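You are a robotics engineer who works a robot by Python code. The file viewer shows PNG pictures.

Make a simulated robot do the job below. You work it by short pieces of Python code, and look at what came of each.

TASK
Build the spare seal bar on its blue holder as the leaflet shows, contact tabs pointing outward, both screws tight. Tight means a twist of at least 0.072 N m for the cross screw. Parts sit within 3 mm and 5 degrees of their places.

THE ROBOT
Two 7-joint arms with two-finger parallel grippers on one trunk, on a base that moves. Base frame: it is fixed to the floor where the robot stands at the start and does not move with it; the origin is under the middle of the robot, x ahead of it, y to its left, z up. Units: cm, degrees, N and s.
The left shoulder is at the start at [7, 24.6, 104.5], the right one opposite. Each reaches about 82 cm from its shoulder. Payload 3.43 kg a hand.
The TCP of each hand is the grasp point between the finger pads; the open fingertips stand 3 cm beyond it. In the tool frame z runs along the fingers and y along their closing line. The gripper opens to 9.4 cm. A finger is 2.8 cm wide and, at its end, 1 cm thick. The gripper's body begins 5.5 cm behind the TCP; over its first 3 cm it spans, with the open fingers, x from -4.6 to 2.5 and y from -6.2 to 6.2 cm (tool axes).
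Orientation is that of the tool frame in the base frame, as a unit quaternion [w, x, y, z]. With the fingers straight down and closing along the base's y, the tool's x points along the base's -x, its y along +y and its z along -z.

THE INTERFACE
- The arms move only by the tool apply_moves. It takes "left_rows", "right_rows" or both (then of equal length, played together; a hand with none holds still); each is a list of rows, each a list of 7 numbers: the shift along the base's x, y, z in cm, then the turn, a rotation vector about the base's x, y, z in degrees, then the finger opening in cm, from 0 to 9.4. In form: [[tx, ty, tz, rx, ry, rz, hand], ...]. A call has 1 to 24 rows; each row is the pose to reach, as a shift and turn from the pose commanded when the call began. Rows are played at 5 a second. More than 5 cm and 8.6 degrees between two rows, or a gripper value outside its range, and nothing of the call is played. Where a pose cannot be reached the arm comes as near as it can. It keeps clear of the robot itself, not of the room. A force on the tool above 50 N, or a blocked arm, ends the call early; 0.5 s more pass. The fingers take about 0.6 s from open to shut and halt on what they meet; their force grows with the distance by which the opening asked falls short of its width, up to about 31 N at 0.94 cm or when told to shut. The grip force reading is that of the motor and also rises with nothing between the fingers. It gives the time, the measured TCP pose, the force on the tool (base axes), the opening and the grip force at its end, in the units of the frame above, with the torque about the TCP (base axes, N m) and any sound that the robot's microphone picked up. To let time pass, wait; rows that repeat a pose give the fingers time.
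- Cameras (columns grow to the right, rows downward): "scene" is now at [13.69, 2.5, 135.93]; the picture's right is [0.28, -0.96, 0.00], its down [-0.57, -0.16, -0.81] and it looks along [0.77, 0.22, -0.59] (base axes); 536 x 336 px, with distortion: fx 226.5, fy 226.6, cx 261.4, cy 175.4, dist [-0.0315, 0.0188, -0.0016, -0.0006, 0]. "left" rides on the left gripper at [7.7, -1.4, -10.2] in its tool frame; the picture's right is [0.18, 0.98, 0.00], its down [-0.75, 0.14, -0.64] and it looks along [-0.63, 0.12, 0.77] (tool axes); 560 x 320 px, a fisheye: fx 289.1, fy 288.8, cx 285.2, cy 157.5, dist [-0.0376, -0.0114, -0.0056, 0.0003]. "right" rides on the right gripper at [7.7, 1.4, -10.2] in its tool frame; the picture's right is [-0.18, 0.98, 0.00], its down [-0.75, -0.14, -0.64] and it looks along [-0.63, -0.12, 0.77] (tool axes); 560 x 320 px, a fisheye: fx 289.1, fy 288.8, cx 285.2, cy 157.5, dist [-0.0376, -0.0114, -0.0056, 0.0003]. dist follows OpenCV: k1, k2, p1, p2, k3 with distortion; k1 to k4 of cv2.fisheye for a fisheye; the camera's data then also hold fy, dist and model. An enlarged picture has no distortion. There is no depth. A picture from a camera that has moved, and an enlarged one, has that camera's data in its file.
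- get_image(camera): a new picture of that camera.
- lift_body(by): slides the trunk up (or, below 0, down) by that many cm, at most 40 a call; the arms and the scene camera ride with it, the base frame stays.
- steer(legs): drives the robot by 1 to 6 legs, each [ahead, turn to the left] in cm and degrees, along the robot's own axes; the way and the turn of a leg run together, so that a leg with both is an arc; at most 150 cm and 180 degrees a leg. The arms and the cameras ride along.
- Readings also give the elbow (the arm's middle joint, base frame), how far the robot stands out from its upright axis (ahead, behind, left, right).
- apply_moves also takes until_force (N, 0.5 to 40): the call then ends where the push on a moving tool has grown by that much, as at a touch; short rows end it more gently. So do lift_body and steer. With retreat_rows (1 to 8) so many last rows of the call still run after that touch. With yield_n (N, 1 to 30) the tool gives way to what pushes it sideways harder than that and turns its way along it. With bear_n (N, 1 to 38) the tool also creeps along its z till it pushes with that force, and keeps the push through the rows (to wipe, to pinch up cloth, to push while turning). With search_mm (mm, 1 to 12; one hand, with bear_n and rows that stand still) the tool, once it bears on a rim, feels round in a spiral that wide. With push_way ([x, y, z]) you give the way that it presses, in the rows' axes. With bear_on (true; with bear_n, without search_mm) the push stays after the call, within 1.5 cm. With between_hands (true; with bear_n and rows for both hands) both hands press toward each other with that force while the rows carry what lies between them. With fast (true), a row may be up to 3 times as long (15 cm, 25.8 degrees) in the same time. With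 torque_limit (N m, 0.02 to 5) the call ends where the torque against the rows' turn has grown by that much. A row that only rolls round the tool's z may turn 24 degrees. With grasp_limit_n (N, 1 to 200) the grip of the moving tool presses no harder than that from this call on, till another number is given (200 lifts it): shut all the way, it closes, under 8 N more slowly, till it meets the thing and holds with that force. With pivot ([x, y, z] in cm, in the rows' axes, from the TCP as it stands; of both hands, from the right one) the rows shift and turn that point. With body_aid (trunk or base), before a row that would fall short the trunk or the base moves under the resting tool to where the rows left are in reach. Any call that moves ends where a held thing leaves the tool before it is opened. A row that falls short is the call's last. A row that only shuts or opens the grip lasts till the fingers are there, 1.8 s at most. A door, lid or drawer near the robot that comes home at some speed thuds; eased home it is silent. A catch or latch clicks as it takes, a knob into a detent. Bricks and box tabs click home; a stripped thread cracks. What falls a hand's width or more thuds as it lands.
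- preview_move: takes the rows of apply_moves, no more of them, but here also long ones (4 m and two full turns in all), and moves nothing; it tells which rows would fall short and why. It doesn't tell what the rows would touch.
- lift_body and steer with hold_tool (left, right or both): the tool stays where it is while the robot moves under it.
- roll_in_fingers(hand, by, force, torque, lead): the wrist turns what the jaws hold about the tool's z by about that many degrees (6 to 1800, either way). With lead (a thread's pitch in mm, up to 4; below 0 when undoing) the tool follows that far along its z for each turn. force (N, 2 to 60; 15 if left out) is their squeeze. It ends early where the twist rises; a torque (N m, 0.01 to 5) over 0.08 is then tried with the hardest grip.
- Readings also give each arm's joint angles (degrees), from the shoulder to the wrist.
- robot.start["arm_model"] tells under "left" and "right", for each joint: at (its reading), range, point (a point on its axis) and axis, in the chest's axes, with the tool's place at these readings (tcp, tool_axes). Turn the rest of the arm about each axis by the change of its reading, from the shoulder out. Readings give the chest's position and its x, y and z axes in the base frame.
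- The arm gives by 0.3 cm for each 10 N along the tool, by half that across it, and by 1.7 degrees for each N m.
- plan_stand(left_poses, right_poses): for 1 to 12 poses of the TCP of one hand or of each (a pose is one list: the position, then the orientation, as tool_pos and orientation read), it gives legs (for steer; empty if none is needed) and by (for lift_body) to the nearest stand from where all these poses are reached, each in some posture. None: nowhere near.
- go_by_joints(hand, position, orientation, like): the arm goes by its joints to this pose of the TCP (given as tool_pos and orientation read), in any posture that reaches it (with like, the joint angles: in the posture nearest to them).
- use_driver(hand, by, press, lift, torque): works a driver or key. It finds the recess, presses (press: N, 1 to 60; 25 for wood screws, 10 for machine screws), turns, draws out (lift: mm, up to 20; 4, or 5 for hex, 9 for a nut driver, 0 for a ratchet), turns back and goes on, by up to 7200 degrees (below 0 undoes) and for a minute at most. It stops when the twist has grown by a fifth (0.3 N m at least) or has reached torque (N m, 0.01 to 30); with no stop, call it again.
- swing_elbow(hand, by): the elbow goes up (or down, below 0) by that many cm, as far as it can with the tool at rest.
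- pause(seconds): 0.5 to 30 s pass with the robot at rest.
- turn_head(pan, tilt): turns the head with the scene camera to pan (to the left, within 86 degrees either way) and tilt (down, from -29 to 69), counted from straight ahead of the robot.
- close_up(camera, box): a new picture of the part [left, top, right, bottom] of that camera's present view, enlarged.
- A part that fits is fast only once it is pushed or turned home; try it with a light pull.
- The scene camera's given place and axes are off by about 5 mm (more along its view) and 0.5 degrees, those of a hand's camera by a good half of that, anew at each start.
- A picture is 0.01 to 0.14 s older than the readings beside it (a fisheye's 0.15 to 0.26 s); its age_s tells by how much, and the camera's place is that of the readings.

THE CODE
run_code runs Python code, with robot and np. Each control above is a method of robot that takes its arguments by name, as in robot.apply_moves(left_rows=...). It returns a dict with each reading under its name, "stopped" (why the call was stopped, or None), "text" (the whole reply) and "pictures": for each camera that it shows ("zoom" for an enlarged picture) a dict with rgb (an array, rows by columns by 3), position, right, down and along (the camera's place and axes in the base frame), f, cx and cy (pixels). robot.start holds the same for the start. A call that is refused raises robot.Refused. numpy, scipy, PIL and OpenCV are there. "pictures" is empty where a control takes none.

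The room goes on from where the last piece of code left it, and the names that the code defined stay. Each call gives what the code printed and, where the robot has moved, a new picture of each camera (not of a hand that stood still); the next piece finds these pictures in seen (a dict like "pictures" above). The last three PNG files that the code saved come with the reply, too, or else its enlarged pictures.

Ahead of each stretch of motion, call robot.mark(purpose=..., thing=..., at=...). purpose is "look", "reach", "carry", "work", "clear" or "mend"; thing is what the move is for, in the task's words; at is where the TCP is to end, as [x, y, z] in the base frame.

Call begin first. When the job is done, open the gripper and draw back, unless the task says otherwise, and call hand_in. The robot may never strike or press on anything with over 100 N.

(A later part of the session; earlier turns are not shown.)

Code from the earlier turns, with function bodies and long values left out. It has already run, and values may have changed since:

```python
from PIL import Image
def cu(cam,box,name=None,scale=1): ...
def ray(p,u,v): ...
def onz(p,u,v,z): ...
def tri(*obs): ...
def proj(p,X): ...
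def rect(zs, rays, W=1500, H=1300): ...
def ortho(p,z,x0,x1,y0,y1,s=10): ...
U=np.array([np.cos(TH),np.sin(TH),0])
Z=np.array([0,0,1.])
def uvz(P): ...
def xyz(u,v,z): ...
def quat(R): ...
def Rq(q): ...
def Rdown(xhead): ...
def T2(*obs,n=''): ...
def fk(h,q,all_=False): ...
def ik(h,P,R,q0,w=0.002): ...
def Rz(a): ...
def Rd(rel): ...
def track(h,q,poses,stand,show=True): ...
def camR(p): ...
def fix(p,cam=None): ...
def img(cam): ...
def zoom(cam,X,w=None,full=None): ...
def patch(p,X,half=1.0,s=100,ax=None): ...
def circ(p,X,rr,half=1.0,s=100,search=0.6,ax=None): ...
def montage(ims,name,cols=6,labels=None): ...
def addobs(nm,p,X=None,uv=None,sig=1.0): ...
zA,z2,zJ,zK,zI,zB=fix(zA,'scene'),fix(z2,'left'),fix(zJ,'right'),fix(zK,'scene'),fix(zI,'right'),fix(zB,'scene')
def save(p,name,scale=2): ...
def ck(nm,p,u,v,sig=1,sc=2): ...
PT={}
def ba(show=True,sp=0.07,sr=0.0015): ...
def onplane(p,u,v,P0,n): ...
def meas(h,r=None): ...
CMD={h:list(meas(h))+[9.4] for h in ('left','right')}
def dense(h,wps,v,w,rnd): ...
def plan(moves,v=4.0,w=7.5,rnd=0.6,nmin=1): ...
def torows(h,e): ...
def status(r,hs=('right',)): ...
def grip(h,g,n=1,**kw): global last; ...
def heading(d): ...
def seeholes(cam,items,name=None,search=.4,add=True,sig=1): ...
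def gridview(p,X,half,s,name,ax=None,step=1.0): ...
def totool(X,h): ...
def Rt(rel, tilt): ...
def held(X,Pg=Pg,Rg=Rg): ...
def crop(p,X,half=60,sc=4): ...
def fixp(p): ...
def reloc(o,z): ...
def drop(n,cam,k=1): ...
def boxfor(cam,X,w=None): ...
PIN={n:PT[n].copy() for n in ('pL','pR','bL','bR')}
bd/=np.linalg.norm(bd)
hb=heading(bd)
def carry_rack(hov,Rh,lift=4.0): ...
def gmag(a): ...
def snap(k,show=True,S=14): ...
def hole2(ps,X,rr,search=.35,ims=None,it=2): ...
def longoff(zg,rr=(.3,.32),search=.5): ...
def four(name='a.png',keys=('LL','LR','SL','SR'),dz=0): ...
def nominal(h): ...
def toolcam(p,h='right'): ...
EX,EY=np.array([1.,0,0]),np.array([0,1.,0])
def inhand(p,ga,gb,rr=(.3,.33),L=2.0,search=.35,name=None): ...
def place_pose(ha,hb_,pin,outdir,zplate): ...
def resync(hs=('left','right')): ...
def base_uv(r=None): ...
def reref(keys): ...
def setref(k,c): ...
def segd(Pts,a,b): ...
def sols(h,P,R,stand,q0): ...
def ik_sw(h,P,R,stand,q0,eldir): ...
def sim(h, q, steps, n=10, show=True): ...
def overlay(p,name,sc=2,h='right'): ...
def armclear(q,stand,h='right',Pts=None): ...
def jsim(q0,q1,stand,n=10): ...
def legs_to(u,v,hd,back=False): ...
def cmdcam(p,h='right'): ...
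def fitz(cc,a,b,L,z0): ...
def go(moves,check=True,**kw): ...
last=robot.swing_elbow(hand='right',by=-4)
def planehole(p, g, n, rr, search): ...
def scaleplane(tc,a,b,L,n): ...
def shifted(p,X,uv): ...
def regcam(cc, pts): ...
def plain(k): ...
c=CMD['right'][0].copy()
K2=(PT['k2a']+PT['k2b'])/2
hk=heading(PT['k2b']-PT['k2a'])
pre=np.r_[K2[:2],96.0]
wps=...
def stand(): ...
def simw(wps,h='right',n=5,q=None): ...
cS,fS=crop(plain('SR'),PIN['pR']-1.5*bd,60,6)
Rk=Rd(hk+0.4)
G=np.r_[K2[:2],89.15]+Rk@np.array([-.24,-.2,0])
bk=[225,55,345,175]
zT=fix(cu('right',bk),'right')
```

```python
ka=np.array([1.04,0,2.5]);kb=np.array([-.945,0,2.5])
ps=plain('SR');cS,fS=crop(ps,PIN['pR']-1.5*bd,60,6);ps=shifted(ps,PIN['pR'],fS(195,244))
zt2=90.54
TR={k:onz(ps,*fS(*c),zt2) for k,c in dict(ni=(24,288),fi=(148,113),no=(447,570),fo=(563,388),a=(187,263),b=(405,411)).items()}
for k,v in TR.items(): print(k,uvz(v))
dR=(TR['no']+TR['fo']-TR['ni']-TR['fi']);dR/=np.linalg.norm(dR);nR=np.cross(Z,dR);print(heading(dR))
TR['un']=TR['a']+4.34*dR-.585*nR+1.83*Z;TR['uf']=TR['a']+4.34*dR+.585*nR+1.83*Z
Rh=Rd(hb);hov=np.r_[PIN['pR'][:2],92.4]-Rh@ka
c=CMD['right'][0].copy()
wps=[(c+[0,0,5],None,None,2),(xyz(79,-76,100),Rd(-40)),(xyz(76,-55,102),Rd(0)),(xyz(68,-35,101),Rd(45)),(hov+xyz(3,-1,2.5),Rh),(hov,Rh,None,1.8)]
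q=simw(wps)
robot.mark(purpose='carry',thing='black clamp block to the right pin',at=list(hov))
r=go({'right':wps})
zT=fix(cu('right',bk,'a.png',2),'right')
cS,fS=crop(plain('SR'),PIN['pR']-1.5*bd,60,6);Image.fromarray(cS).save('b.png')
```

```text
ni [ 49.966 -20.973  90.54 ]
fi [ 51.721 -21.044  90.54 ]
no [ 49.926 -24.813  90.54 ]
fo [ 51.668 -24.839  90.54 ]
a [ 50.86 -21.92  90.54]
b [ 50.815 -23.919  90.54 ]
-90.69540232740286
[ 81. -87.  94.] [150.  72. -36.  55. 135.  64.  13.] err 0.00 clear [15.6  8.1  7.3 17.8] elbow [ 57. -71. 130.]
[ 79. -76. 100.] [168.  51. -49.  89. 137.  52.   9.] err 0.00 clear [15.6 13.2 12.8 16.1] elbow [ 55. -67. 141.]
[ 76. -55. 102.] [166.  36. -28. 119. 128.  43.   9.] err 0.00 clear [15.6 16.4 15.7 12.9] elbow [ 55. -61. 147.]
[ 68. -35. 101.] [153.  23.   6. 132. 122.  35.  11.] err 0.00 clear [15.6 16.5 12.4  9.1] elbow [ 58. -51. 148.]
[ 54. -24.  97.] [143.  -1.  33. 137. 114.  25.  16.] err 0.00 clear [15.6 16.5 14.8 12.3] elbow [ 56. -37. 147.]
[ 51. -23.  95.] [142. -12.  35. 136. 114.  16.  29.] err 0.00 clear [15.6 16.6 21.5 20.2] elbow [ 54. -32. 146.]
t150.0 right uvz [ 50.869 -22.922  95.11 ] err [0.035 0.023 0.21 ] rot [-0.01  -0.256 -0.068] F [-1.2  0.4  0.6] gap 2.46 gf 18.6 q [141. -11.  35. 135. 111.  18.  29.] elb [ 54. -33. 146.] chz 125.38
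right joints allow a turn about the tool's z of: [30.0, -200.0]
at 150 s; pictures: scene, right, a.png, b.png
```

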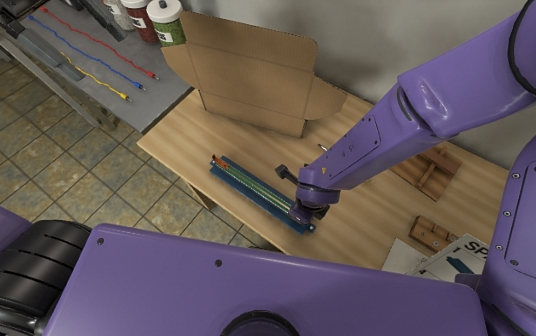

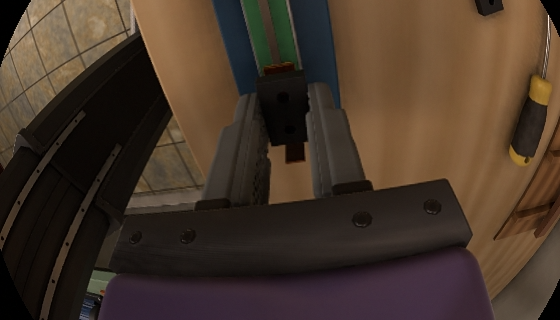

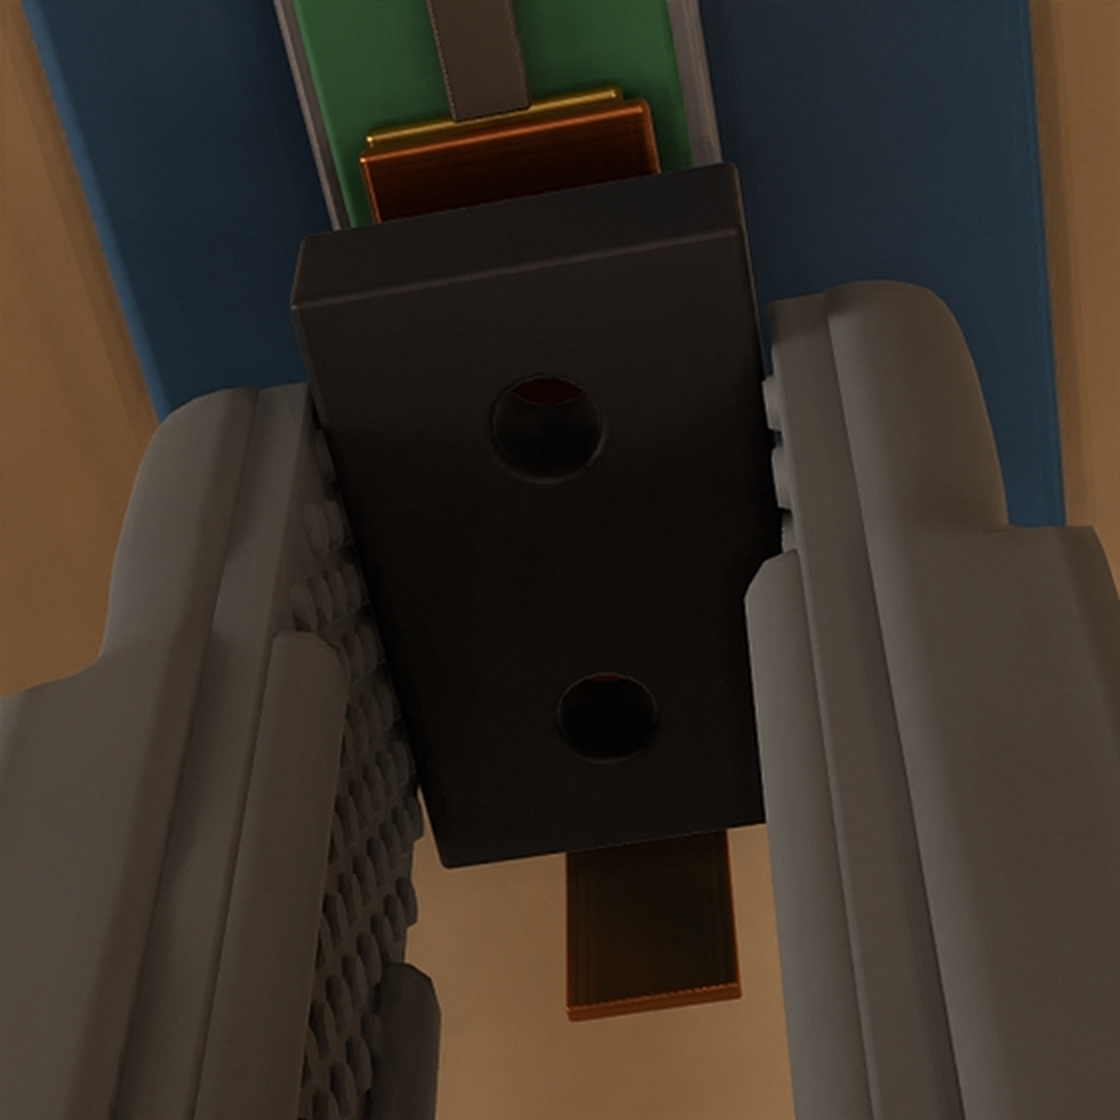

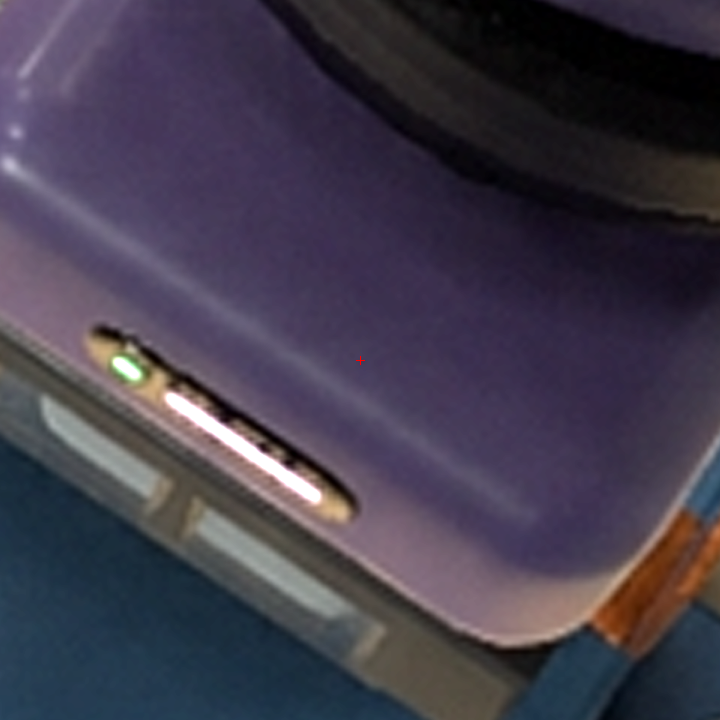

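```python
print(uvz(TR['un']),uvz(TR['uf']))
un,uf=sorted([TR['un'],TR['uf']],key=lambda X:X@U)
pts=[(TR['ni'],(361/2,161/2)),(TR['fi'],(648/2,106/2)),(un,(567/2,1012/2)),(uf,(740/2,990/2))]
cc=regcam(cmdcam(zT),pts);print([np.round(proj(cc,X)*2-np.array(uv)*2,1) for X,uv in pts])
for L in (2.0,1.98):
    z0=fitz(cc,(548,428),(607,716),L,92.5);a=onz(cc,548/2,428/2,z0);b=onz(cc,607/2,716/2,z0);print(L,z0,'off a',uvz(PIN['pR']-a),'off b',uvz(PIN['bR']-b),'vs tab',uvz(TR['b']-b))
print('width',np.linalg.norm(onz(cc,292/2,305/2,z0)-onz(cc,743/2,231/2,z0)))
zL2=zoom('left',PIN['pR']+[0,0,1]);cL,fL=crop(zL2,PIN['pR']+[0,0,.5],80,6);Image.fromarray(cL).save('a.png')
```

```text
[ 50.222 -26.252  92.37 ] [ 51.392 -26.267  92.37 ]
cam shift [ 0.098 -0.106 -0.05 ]
[array([-7.9, -3.2]), array([-1.3,  5.9]), array([3.7, 0.1]), array([ 4.4, -2.3])]
2.0 92.1716735672842 off a [-0.079  0.185 -1.05 ] off b [-0.082  0.202 -2.072] vs tab [-0.071  0.171 -1.632]
1.98 92.30046159100371 off a [-0.094  0.118 -1.179] off b [-0.098  0.115 -2.201] vs tab [-0.087  0.084 -1.76 ]
width 2.4608401567004172
at 150 s; pictures: a.png
```

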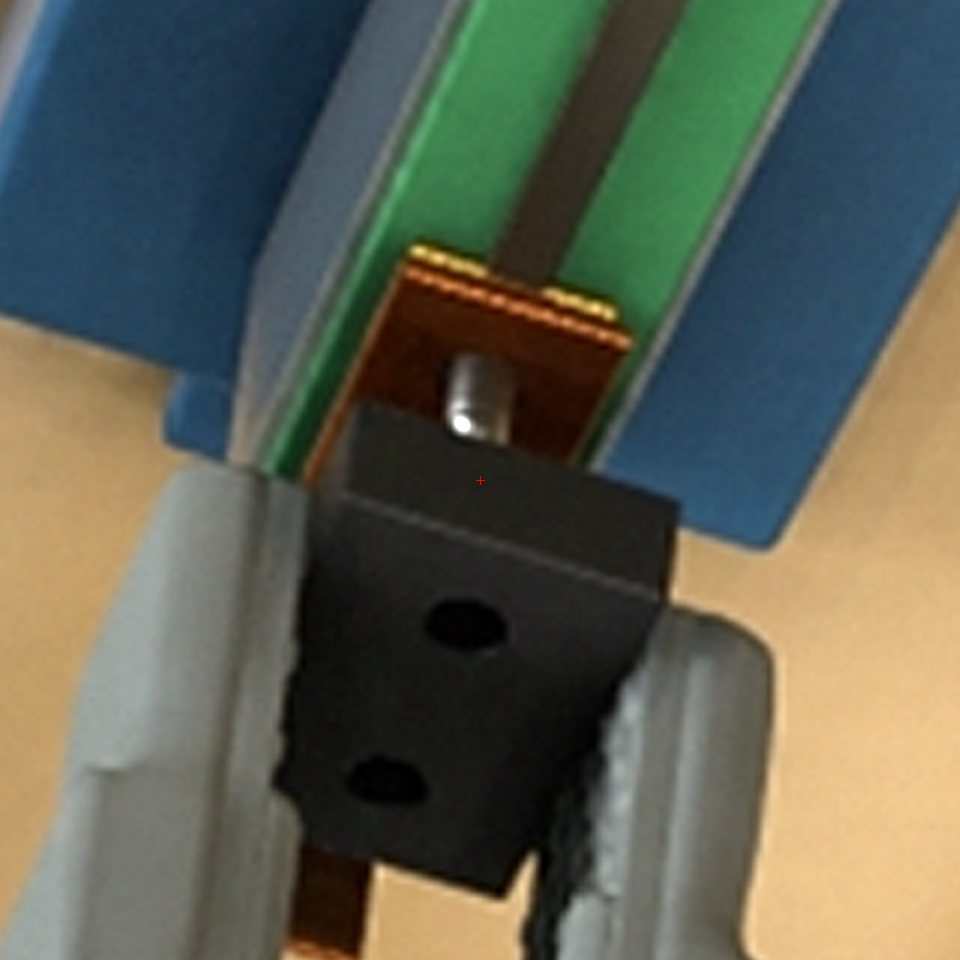

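```python
mid=(TR['ni']+TR['fi'])/2
pl=shifted(zL2,mid,fL((404+632)/2,(268+342)/2));c2=shifted(cc,mid,((361+648)/4,(161+106)/4))
a,e=tri((c2,548/2,428/2),(pl,*fL(467,625)));b,e2=tri((c2,607/2,716/2),(pl,*fL(386,781)));print(uvz(a),e,uvz(b),e2)
print('off a',uvz(PIN['pR']-a),'off b',uvz(PIN['bR']-b))
print('pin in left',(proj(pl,PIN['pR'])-fL(0,0))*6)
k,e=tri((c2,301/2,238/2),(pl,*fL(357,401)));print('bottom corner',uvz(k),e)
```

```text
[ 50.953 -21.8    92.75 ] [0.014, 0.014] [ 50.899 -23.693  92.802] [0.035, 0.035]
off a [-0.103 -0.105 -1.628] off b [-0.095 -0.195 -2.703]
pin in left [475.715 446.18 ]
bottom corner [ 49.757 -20.84   91.91 ] [0.017, 0.017]
at 150 s; pictures: none, as the robot has not moved
```

```python
def regxy(cc,X,uv,dz):
    o=cc['position']+[0,0,dz];d=ray(cc,*uv)[1];o2=X-d*(X[2]-o[2])/d[2];print('cam shift',uvz(o2-cc['position']));return dict(cc,position=o2)
for dz in (0.0,.15,.3):
    c2=regxy(cmdcam(zT),mid,((361+648)/4,(161+106)/4),dz)
    a,e=tri((c2,548/2,428/2),(pl,*fL(467,625)));b,e2=tri((c2,607/2,716/2),(pl,*fL(386,781)))
    print(dz,'a',uvz(a),e,'off a',uvz(PIN['pR']-a),'off b',uvz(PIN['bR']-b),'span',np.linalg.norm(a-b),'tabw',np.linalg.norm(onz(c2,361/2,161/2,zt2)-onz(c2,648/2,106/2,zt2)),'left span',np.linalg.norm(onz(pl,*fL(467,625),a[2])-onz(pl,*fL(386,781),a[2])))
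    print('  upright',uvz(tri((c2,740/2,990/2),(pl,*fL(366,957)))[0]))
```

```text
cam shift [ 0.069 -0.089  0.   ]
0.0 a [ 50.952 -21.806  92.747] [0.012, 0.012] off a [-0.102 -0.099 -1.625] off b [-0.096 -0.177 -2.692] span 1.9053961765709964 tabw 1.7338078615613133 left span 1.986265226065613
  upright [ 51.353 -26.067  92.647]
cam shift [ 0.085 -0.031  0.15 ]
0.15 a [ 50.953 -21.832  92.729] [0.007, 0.007] off a [-0.102 -0.072 -1.607] off b [-0.098 -0.116 -2.654] span 1.9401455621005446 tabw 1.7516698931021244 left span 1.98711459645194
  upright [ 51.362 -26.186  92.574]
cam shift [0.102 0.028 0.3  ]
0.3 a [ 50.953 -21.859  92.711] [0.002, 0.002] off a [-0.103 -0.046 -1.59 ] off b [-0.1   -0.054 -2.615] span 1.975136512412684 tabw 1.7695319246429386 left span 1.9879639668382616
  upright [ 51.372 -26.304  92.5  ]
at 150 s; pictures: none, as the robot has not moved
```

```python
c=CMD['right'][0]+xyz(-.10,-.05,0)
robot.mark(purpose='carry',thing='black clamp block onto the right pin',at=list(c-[0,0,1.35]))
r=go({'right':[(c-[0,0,.3],None,None,0.2),(c-[0,0,1.45],None,None,0.2)]},until_force=3.5)
zT=fix(cu('right',bk,'a.png',2),'right')
zL2=zoom('left',PIN['pR']+[0,0,1]);cL,fL=crop(zL2,PIN['pR']+[0,0,.5],80,6);Image.fromarray(cL).save('b.png')
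```

```text
t152.5 right uvz [ 50.766 -22.965  93.84 ] err [0.032 0.029 0.39 ] rot [-0.01  -0.256 -0.068] F [-0.1 -0.2 -0.1] gap 2.46 gf 18.2 q [140. -14.  34. 134. 110.  15.  33.] elb [ 54. -32. 145.] chz 125.37
STOPPED: stopped in row 10 (right hand): the force on the tool changed by as much as was asked; the commanded pose now lies on the row's line, as far along as the tool got
right joints allow a turn about the tool's z of: [10.0, -210.0] | stopped in row 10 (right hand): the force on the tool changed by as much as was asked; the commanded pose now lies on the row's line, as far along as the tool got
at 153 s; pictures: scene, right, a.png, b.png
```

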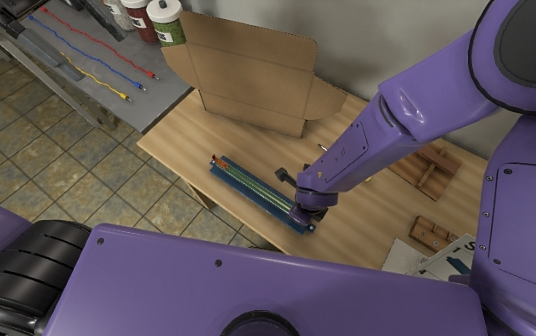

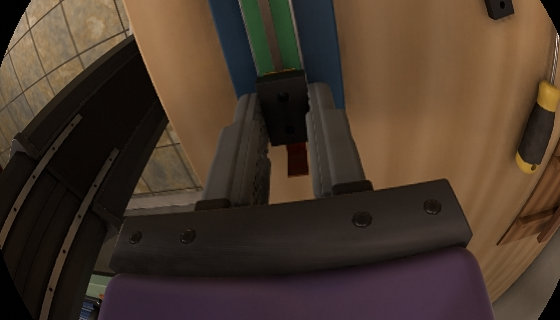

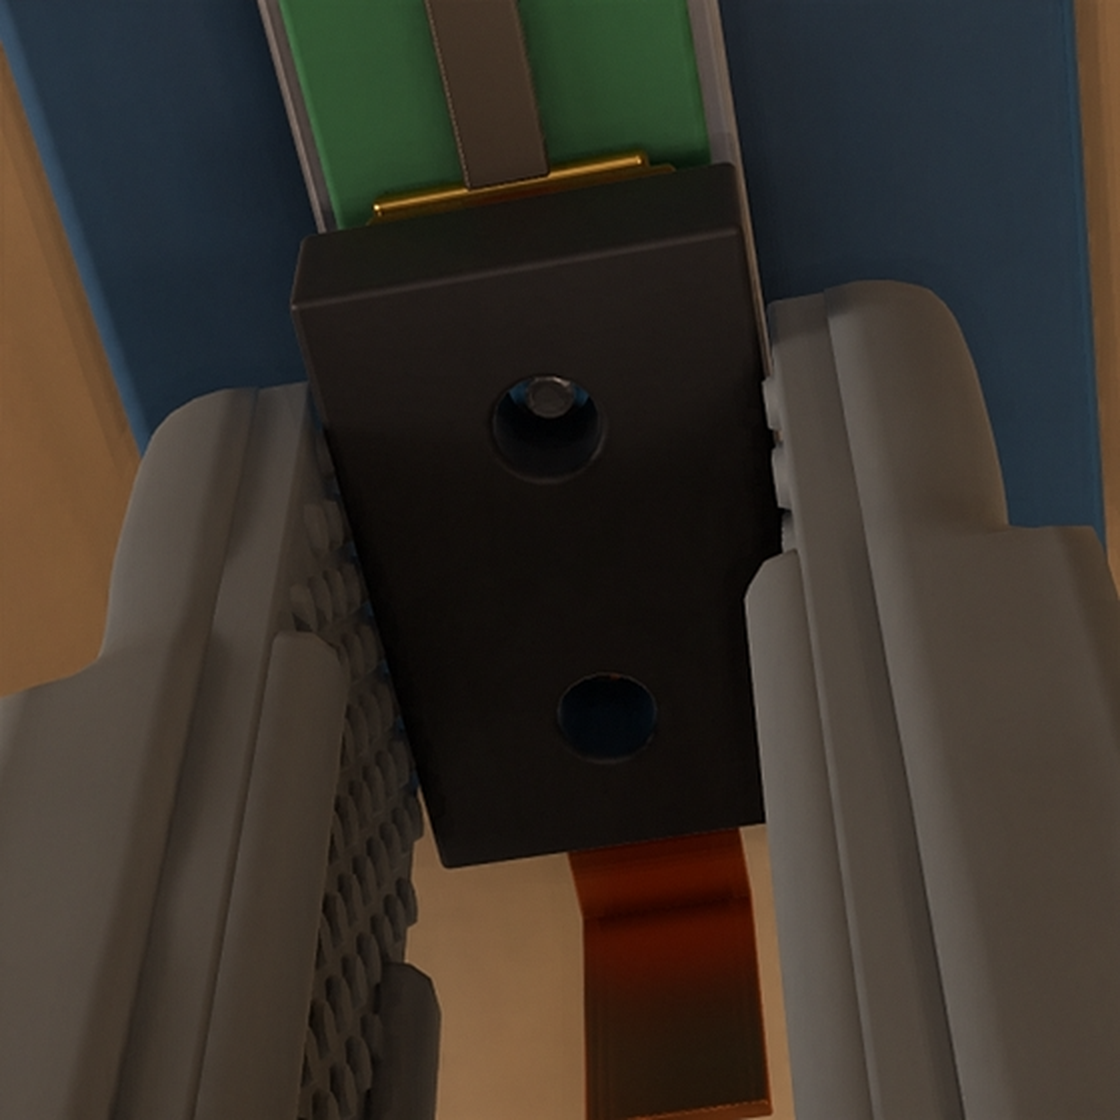

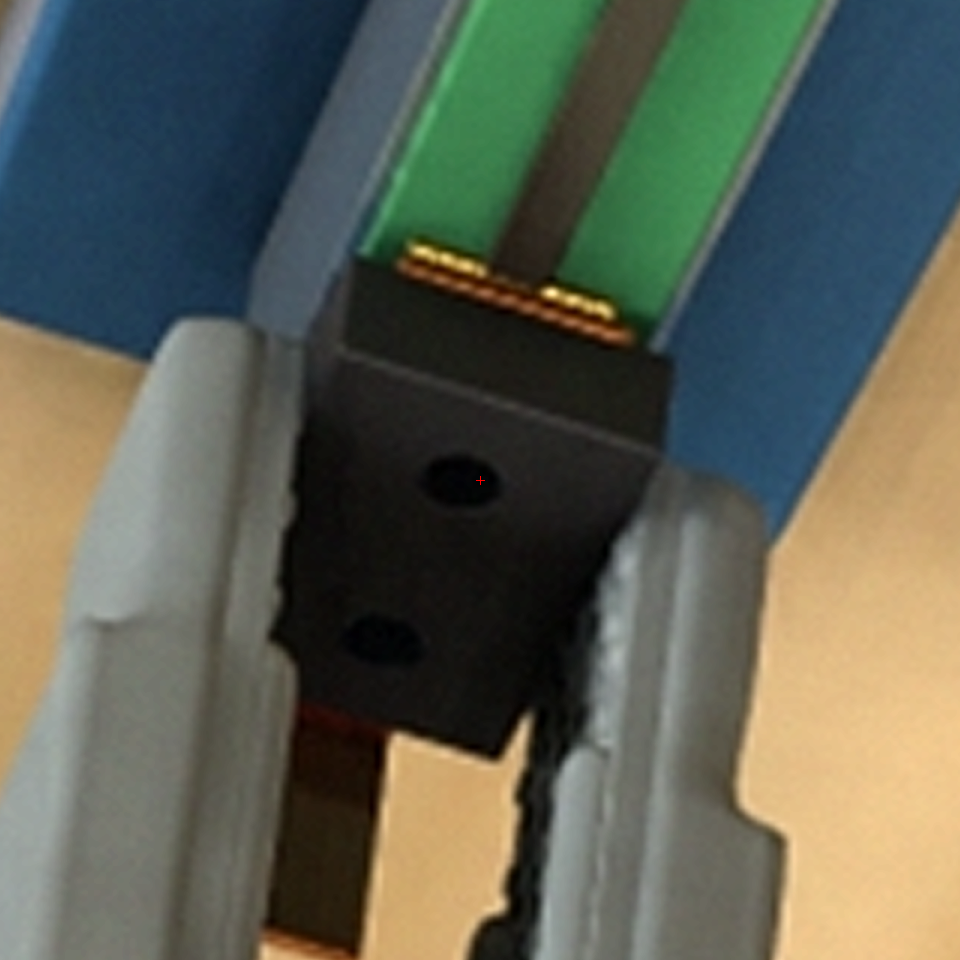

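```python
zLk=zoom('left',xyz(68,-17.7,86.7));z2f=fix(z2)
ka_=onz(z2f,740/2,257/2,86.7);kb_=onz(z2f,697/2,304/2,86.7);K1=(ka_+kb_)/2;hk=heading(ka_-kb_);print(uvz(K1),hk)
c=CMD['right'][0].copy()
robot.mark(purpose='clear',thing='black clamp block on the right pin',at=list(c))
r=grip('right',3.2)
Rk=Rd(hk);pre=np.r_[K1[:2],94.5]
wps=[(c+[0,0,3.5],None,3.2,1.8),(c+xyz(8,2,5),Rd((hk+89)/2),3.6),(pre,Rk,3.8,2.5)]
q=simw(wps+[(np.r_[K1[:2],89.1],Rk)])
robot.mark(purpose='reach',thing='second black clamp block',at=list(pre))
r=go({'right':wps})
zT=zoom('right',K1,w=100);gridview(cmdcam(zT),K1,3.5,140,'a.png',ax=(Rk[:,1],-Rk[:,0]),step=.5)
cS,fS=crop(plain('SR'),PIN['pR']-1.5*bd,60,6);cS2,fS2=crop(plain('SL'),PIN['pL']+1.5*bd,60,6);montage([cS2,cS],'b.png')
```

```text
[ 67.478 -17.718  86.7  ] 109.17436973498798
t153.1 right uvz [ 50.763 -22.937  93.83 ] err [-0.002  0.028 -0.01 ] rot [-0.01  -0.256 -0.068] F [ 0.1 -0.3  0.4] gap 3.16 gf 0.0 q [140. -14.  34. 134. 110.  15.  33.] elb [ 54. -32. 145.] chz 125.38
right joints allow a turn about the tool's z of: [10.0, -210.0]
[ 51. -23.  97.] [144.  -5.  38. 137. 113.  24.  25.] err 0.00 clear [15.6 16.6 22.7 21.1] elbow [ 55. -36. 147.]
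[ 59. -21.  99.] [138.   7.  34. 127. 113.  38.  -8.] err 0.00 clear [15.6 16.3 22.6 21.5] elbow [ 60. -40. 145.]
[ 67. -18.  94.] [123.   9.  32. 106. 112.  44. -33.] err 0.00 clear [15.6 14.6 22.4 23.5] elbow [ 64. -39. 139.]
[ 67. -18.  89.] [115.   5.  29. 101. 110.  38. -29.] err 0.00 clear [15.6 13.6 20.7 27.3] elbow [ 65. -37. 135.]
t155.8 right uvz [ 67.496 -17.905  94.52 ] err [ 0.018 -0.187  0.02 ] rot [ 0.095  0.065 -0.154] F [-1.1  0.2 -0.4] gap 3.81 gf 0.1 q [123.   9.  32. 105. 112.  44. -33.] elb [ 64. -40. 139.] chz 125.3
right joints allow a turn about the tool's z of: [230.0, -140.0]
at 156 s; pictures: scene, right, a.png, b.png
```

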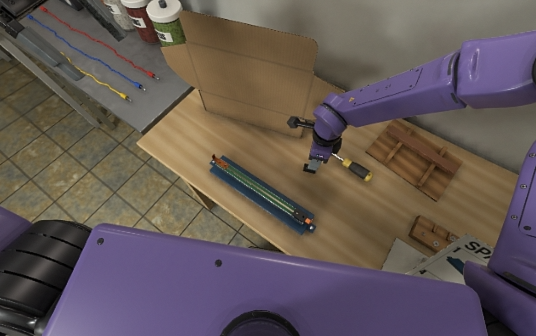

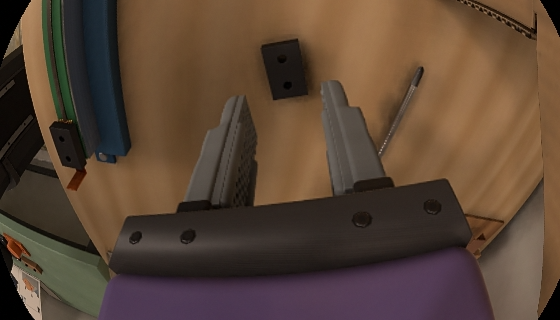

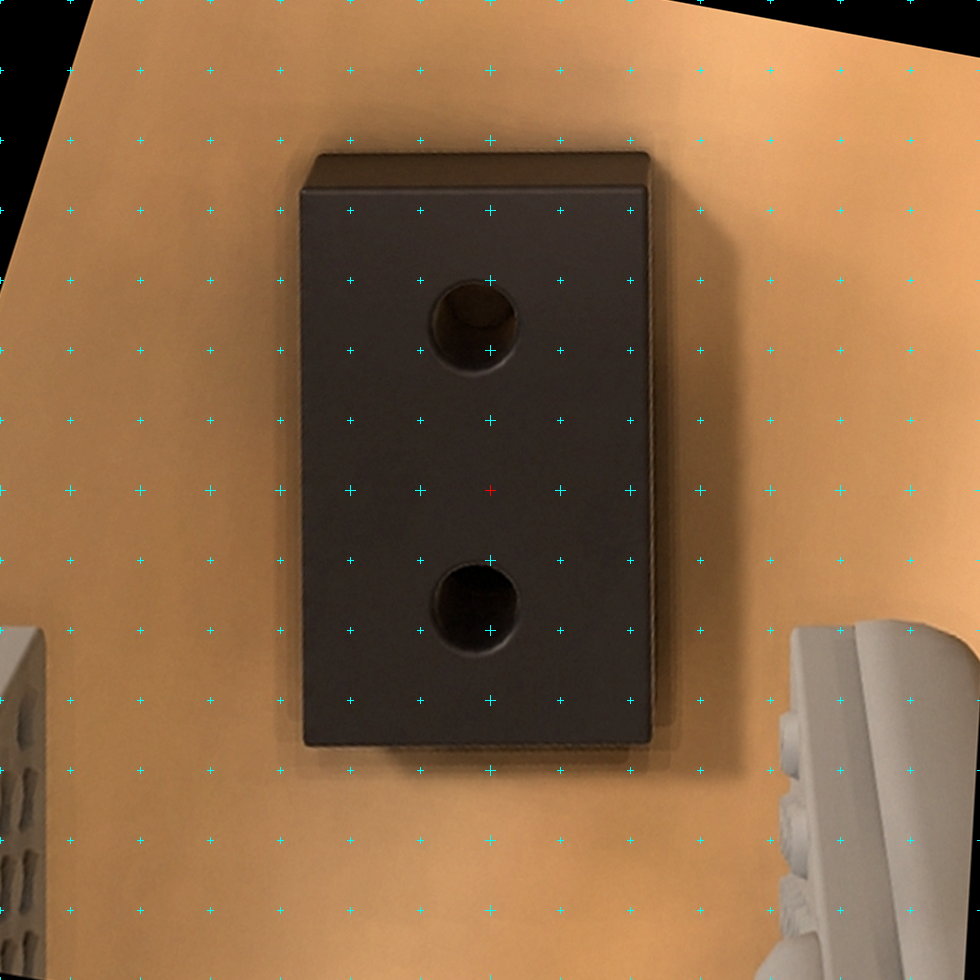

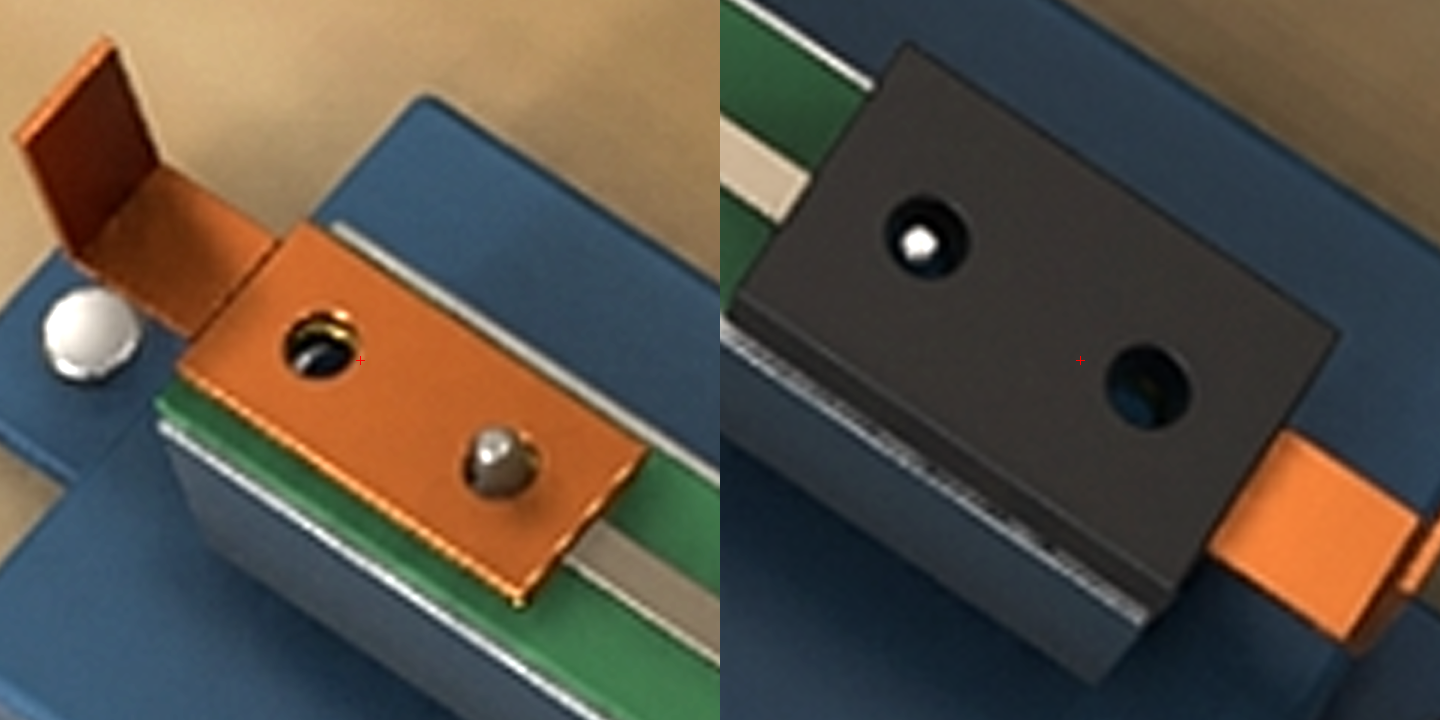

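```python
psL=shifted(plain('SL'),PIN['pL'],fS2(492,441));zt1=90.56
TL={k:onz(psL,*fS2(*c),zt1) for k,c in dict(ni=(523,601),fi=(649,450),no=(179,365),fo=(305,221),a=(502,463),b=(322,345)).items()}
for k,v in TL.items(): print(k,uvz(v))
psR=shifted(plain('SR'),PIN['pR'],fS(917-720,243))
print('right block holes',uvz(onz(psR,*fS(927-720,237),91.37)),uvz(onz(psR,*fS(1148-720,386),91.37)))
Rk=Rd(hk+.35);G=np.r_[K1[:2],89.2]+Rk@np.array([.157,-.107,0])
robot.mark(purpose='reach',thing='second black clamp block',at=list(G))
r=go({'right':[(G+[0,0,2],Rk,3.4,1.8),(G,Rk,3.2,.9)]})
r=grip('right',0,grasp_limit_n=20)
zT=fix(cu('right',bk),'right');gridview(toolcam(zT),[0,0,2.4],3,150,'a.png',ax=(EY,-EX),step=.5)
assert 2.3<r['right_finger_gap']<2.6
Rh=Rd(hb);hov=np.r_[PIN['pL'][:2],92.3]-Rh@np.array([-.97,0,2.45])
c=CMD['right'][0].copy()
wps=[(c+[0,0,5],None,None,2),(xyz(59,-6,98),Rd(97)),(hov+xyz(1,-1.2,2.2),Rh),(hov,Rh,None,1.8)]
go({'right':wps+[(hov-[0,0,1.4],Rh)]},preview=True)
```

```text
ni [50.416  3.028 90.56 ]
fi [52.153  3.028 90.56 ]
no [50.508  6.863 90.56 ]
fo [52.216  6.852 90.56 ]
a [51.343  3.988 90.56 ]
b [51.356  5.971 90.56 ]
right block holes [ 50.86  -21.949  91.37 ] [ 50.819 -23.946  91.37 ]
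t157.4 right uvz [ 67.523 -17.704  89.06 ] err [ 0.199 -0.098 -0.14 ] rot [ 0.03   0.159 -0.031] F [-0.2 -1.1  0.7] gap 3.25 gf 0.1 q [115.   6.  30. 101. 109.  39. -29.] elb [ 65. -37. 135.] chz 125.3
right joints allow a turn about the tool's z of: [230.0, -140.0]
t158.4 right uvz [ 67.55  -17.688  89.04 ] err [ 0.226 -0.082 -0.16 ] rot [ 0.03   0.159 -0.031] F [ 0.5  0.2 -0.4] gap 2.46 gf 18.9 q [115.   6.  30. 100. 109.  39. -29.] elb [ 65. -38. 135.] chz 125.3
right joints allow a turn about the tool's z of: [230.0, -140.0]
13 rows: every row is in reach
at 158 s; pictures: scene, right, a.png
```

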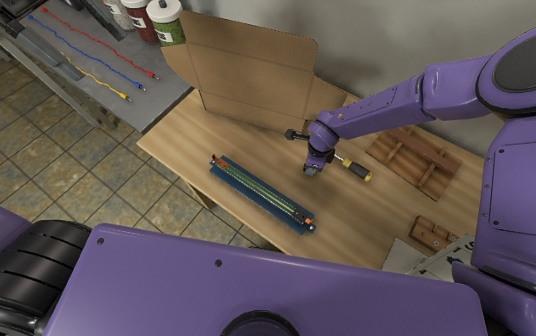

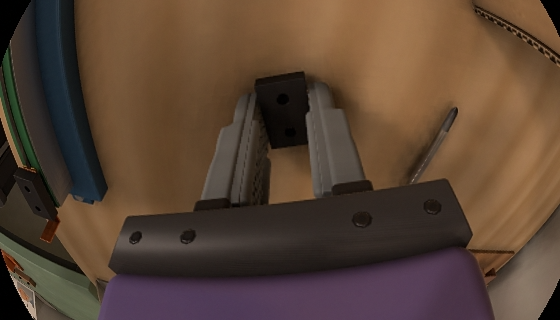

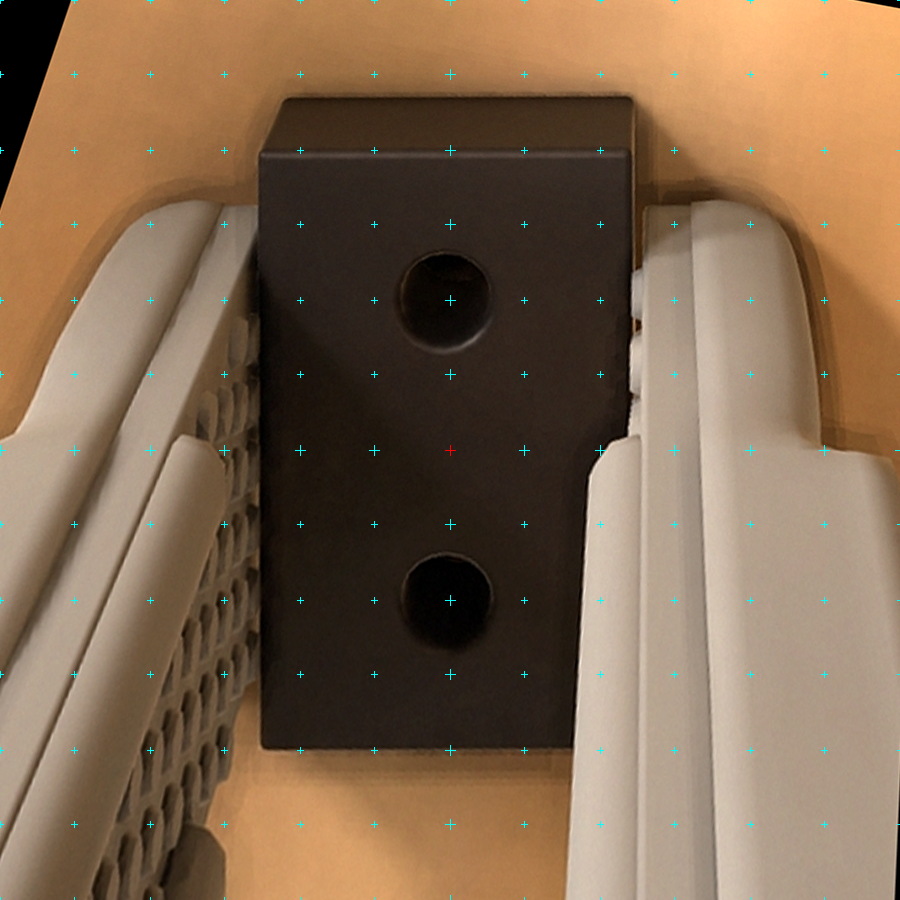

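```python
ka=np.array([-.924,0,2.28]);kb=np.array([1.057,-.01,2.28])
Rh=Rd(hb-.3);hov=np.r_[PIN['pL'][:2],92.3]-Rh@ka+xyz(0,.05,0)
wps=[(c+[0,0,5],None,None,2),(xyz(59,-6,98),Rd(97)),(hov+xyz(1,-1.2,2.2),Rh),(hov,Rh,None,1.8)]
robot.mark(purpose='carry',thing='second black clamp block to the left pin',at=list(hov))
r=go({'right':wps})
zT=fix(cu('right',[225,30,345,150],'a.png',2),'right')
psN=dict(psL,rgb=plain('SL')['rgb']);cS,fS=crop(psN,PIN['pL']+1.0*bd,60,6)
zL2=zoom('left',PIN['pL']+[0,0,1]);cL,fL=crop(zL2,PIN['pL']+bd+[0,0,.5],120,3);montage([cS,cL],'b.png')
```

```text
t161.4 right uvz [51.248  4.872 94.54 ] err [-0.05  -0.033 -0.04 ] rot [0.105 0.047 0.232] F [ 0.1 -0.7 -0.1] gap 2.46 gf 18.4 q [101. -23.  57.  67.  97.  71.  -3.] elb [ 57. -25. 129.] chz 125.21
right joints allow a turn about the tool's z of: [50.0, -170.0]
at 161 s; pictures: scene, right, a.png, b.png
```

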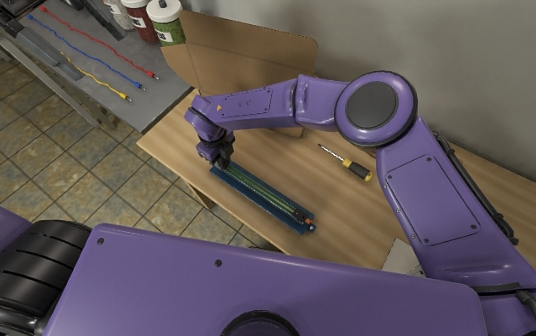

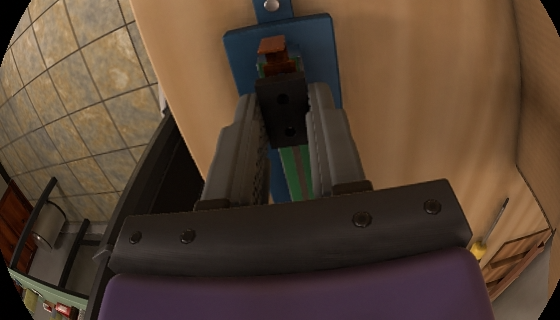

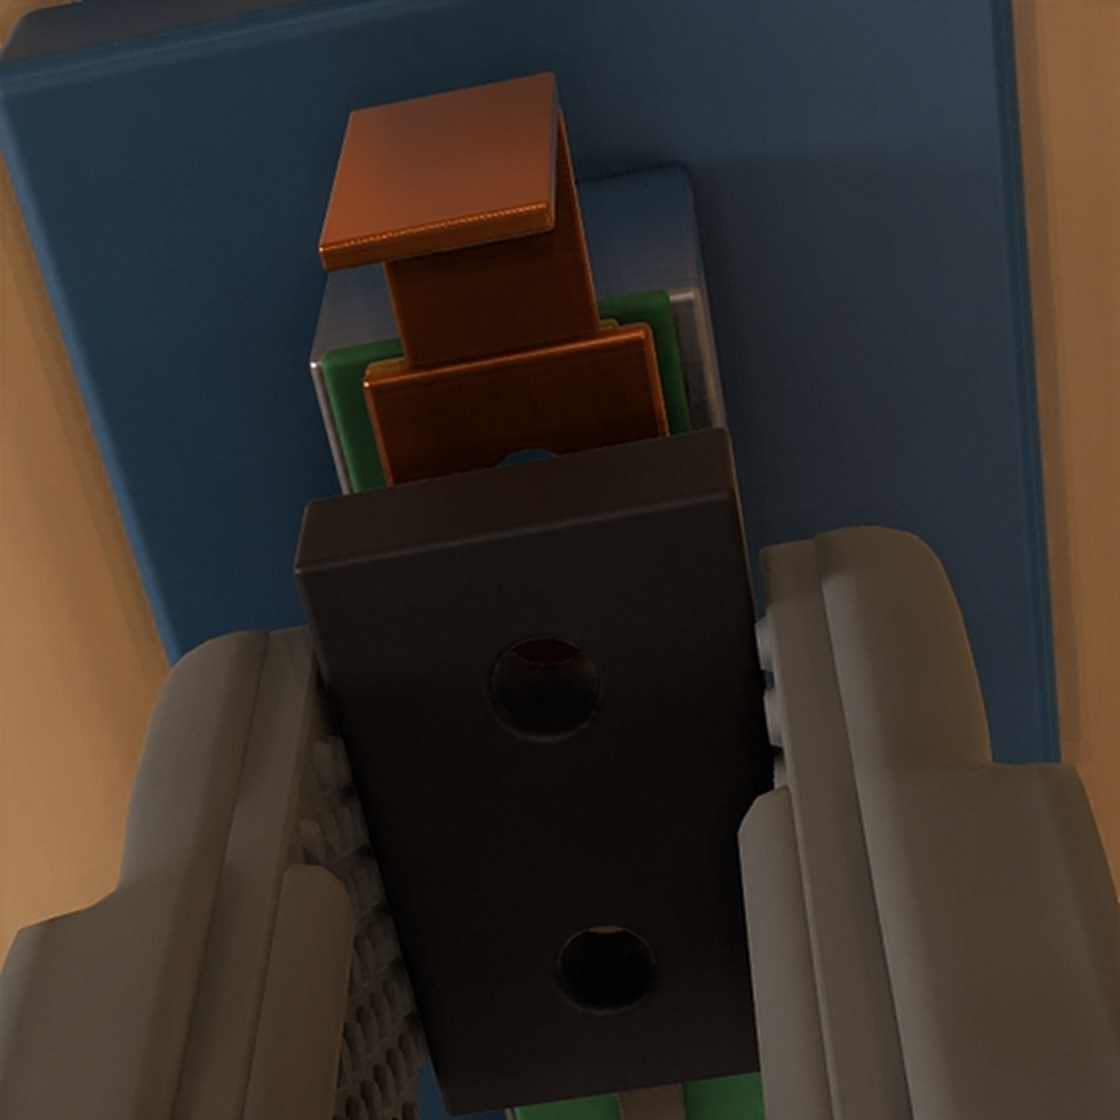

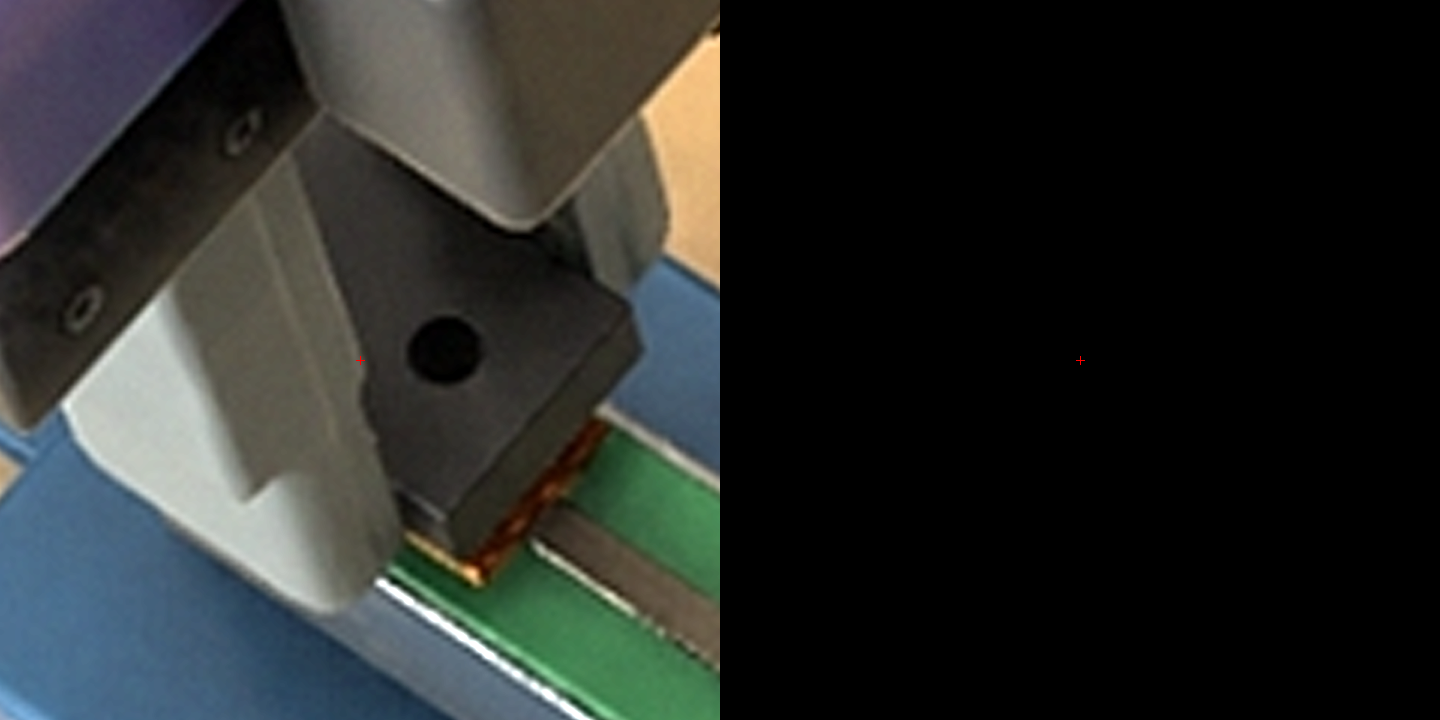

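```python
print('px',np.array(fS(482,580))-proj(psN,TL['ni']))
ps=shifted(psN,TL['ni'],fS(482,580))
for dz in (0,.15,.3):
    c2=regxy(cmdcam(zT),(TL['no']+TL['fo'])/2,((365+649)/4,(381+333)/4),dz)
    a,e=tri((c2,605/2,968/2),(ps,*fS(444,350)));b=onz(c2,546/2,688/2,a[2])
    print(dz,uvz(a),e,'off a',uvz(PIN['pL']-a),'off b',uvz(PIN['bL']-b),'span',np.linalg.norm(a-b),'tabw',np.linalg.norm(onz(c2,365/2,381/2,zt1)-onz(c2,649/2,333/2,zt1)))
```

```text
px [ 0.074 -0.078]
cam shift [ 0.039 -0.37   0.   ]
0 [51.327  3.776 92.539] [0.001, 0.001] off a [-0.05   0.155 -1.39 ] off b [-0.083  0.199 -2.456] span 1.940217482527363 tabw 1.7158500764223994
cam shift [ 0.055 -0.313  0.15 ]
0.15 [51.323  3.758 92.576] [0.008, 0.008] off a [-0.046  0.173 -1.426] off b [-0.085  0.203 -2.493] span 1.955149663893884 tabw 1.733949760772852
cam shift [ 0.071 -0.257  0.3  ]
0.3 [51.318  3.739 92.613] [0.015, 0.015] off a [-0.041  0.192 -1.463] off b [-0.087  0.207 -2.529] span 1.9701030726806719 tabw 1.7520494451232995
at 161 s; pictures: none, as the robot has not moved
```

```python
c0,R0,_=CMD['right'];Rc=Rz(.7)@R0;c=c0+R0@ka-Rc@ka+xyz(-.045,.185,0)
robot.mark(purpose='carry',thing='second black clamp block onto the left pin',at=list(c-[0,0,1.23]))
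r=go({'right':[(c-[0,0,.25],Rc,None,0.2),(c-[0,0,1.33],Rc,None,0.2)]},until_force=3.5)
zT=fix(cu('right',[225,30,345,150],'a.png',2),'right')
psN=dict(psL,rgb=plain('SL')['rgb']);cS,fS=crop(psN,PIN['pL']+1.0*bd,60,6);montage([cS],'b.png')
```

```text
t163.7 right uvz [51.231  4.992 93.56 ] err [-0.01  -0.099  0.31 ] rot [0.    0.    0.044] F [ 0.2 -0.6  0.5] gap 2.46 gf 18.5 q [ 93. -21.  63.  66.  84.  78.  -4.] elb [ 58. -25. 126.] chz 125.39
STOPPED: stopped in row 9 (right hand): the force on the tool changed by as much as was asked; the commanded pose now lies on the row's line, as far along as the tool got
right joints allow a turn about the tool's z of: [180.0, -160.0] | stopped in row 9 (right hand): the force on the tool changed by as much as was asked; the commanded pose now lies on the row's line, as far along as the tool got
at 164 s; pictures: scene, right, a.png, b.png
```

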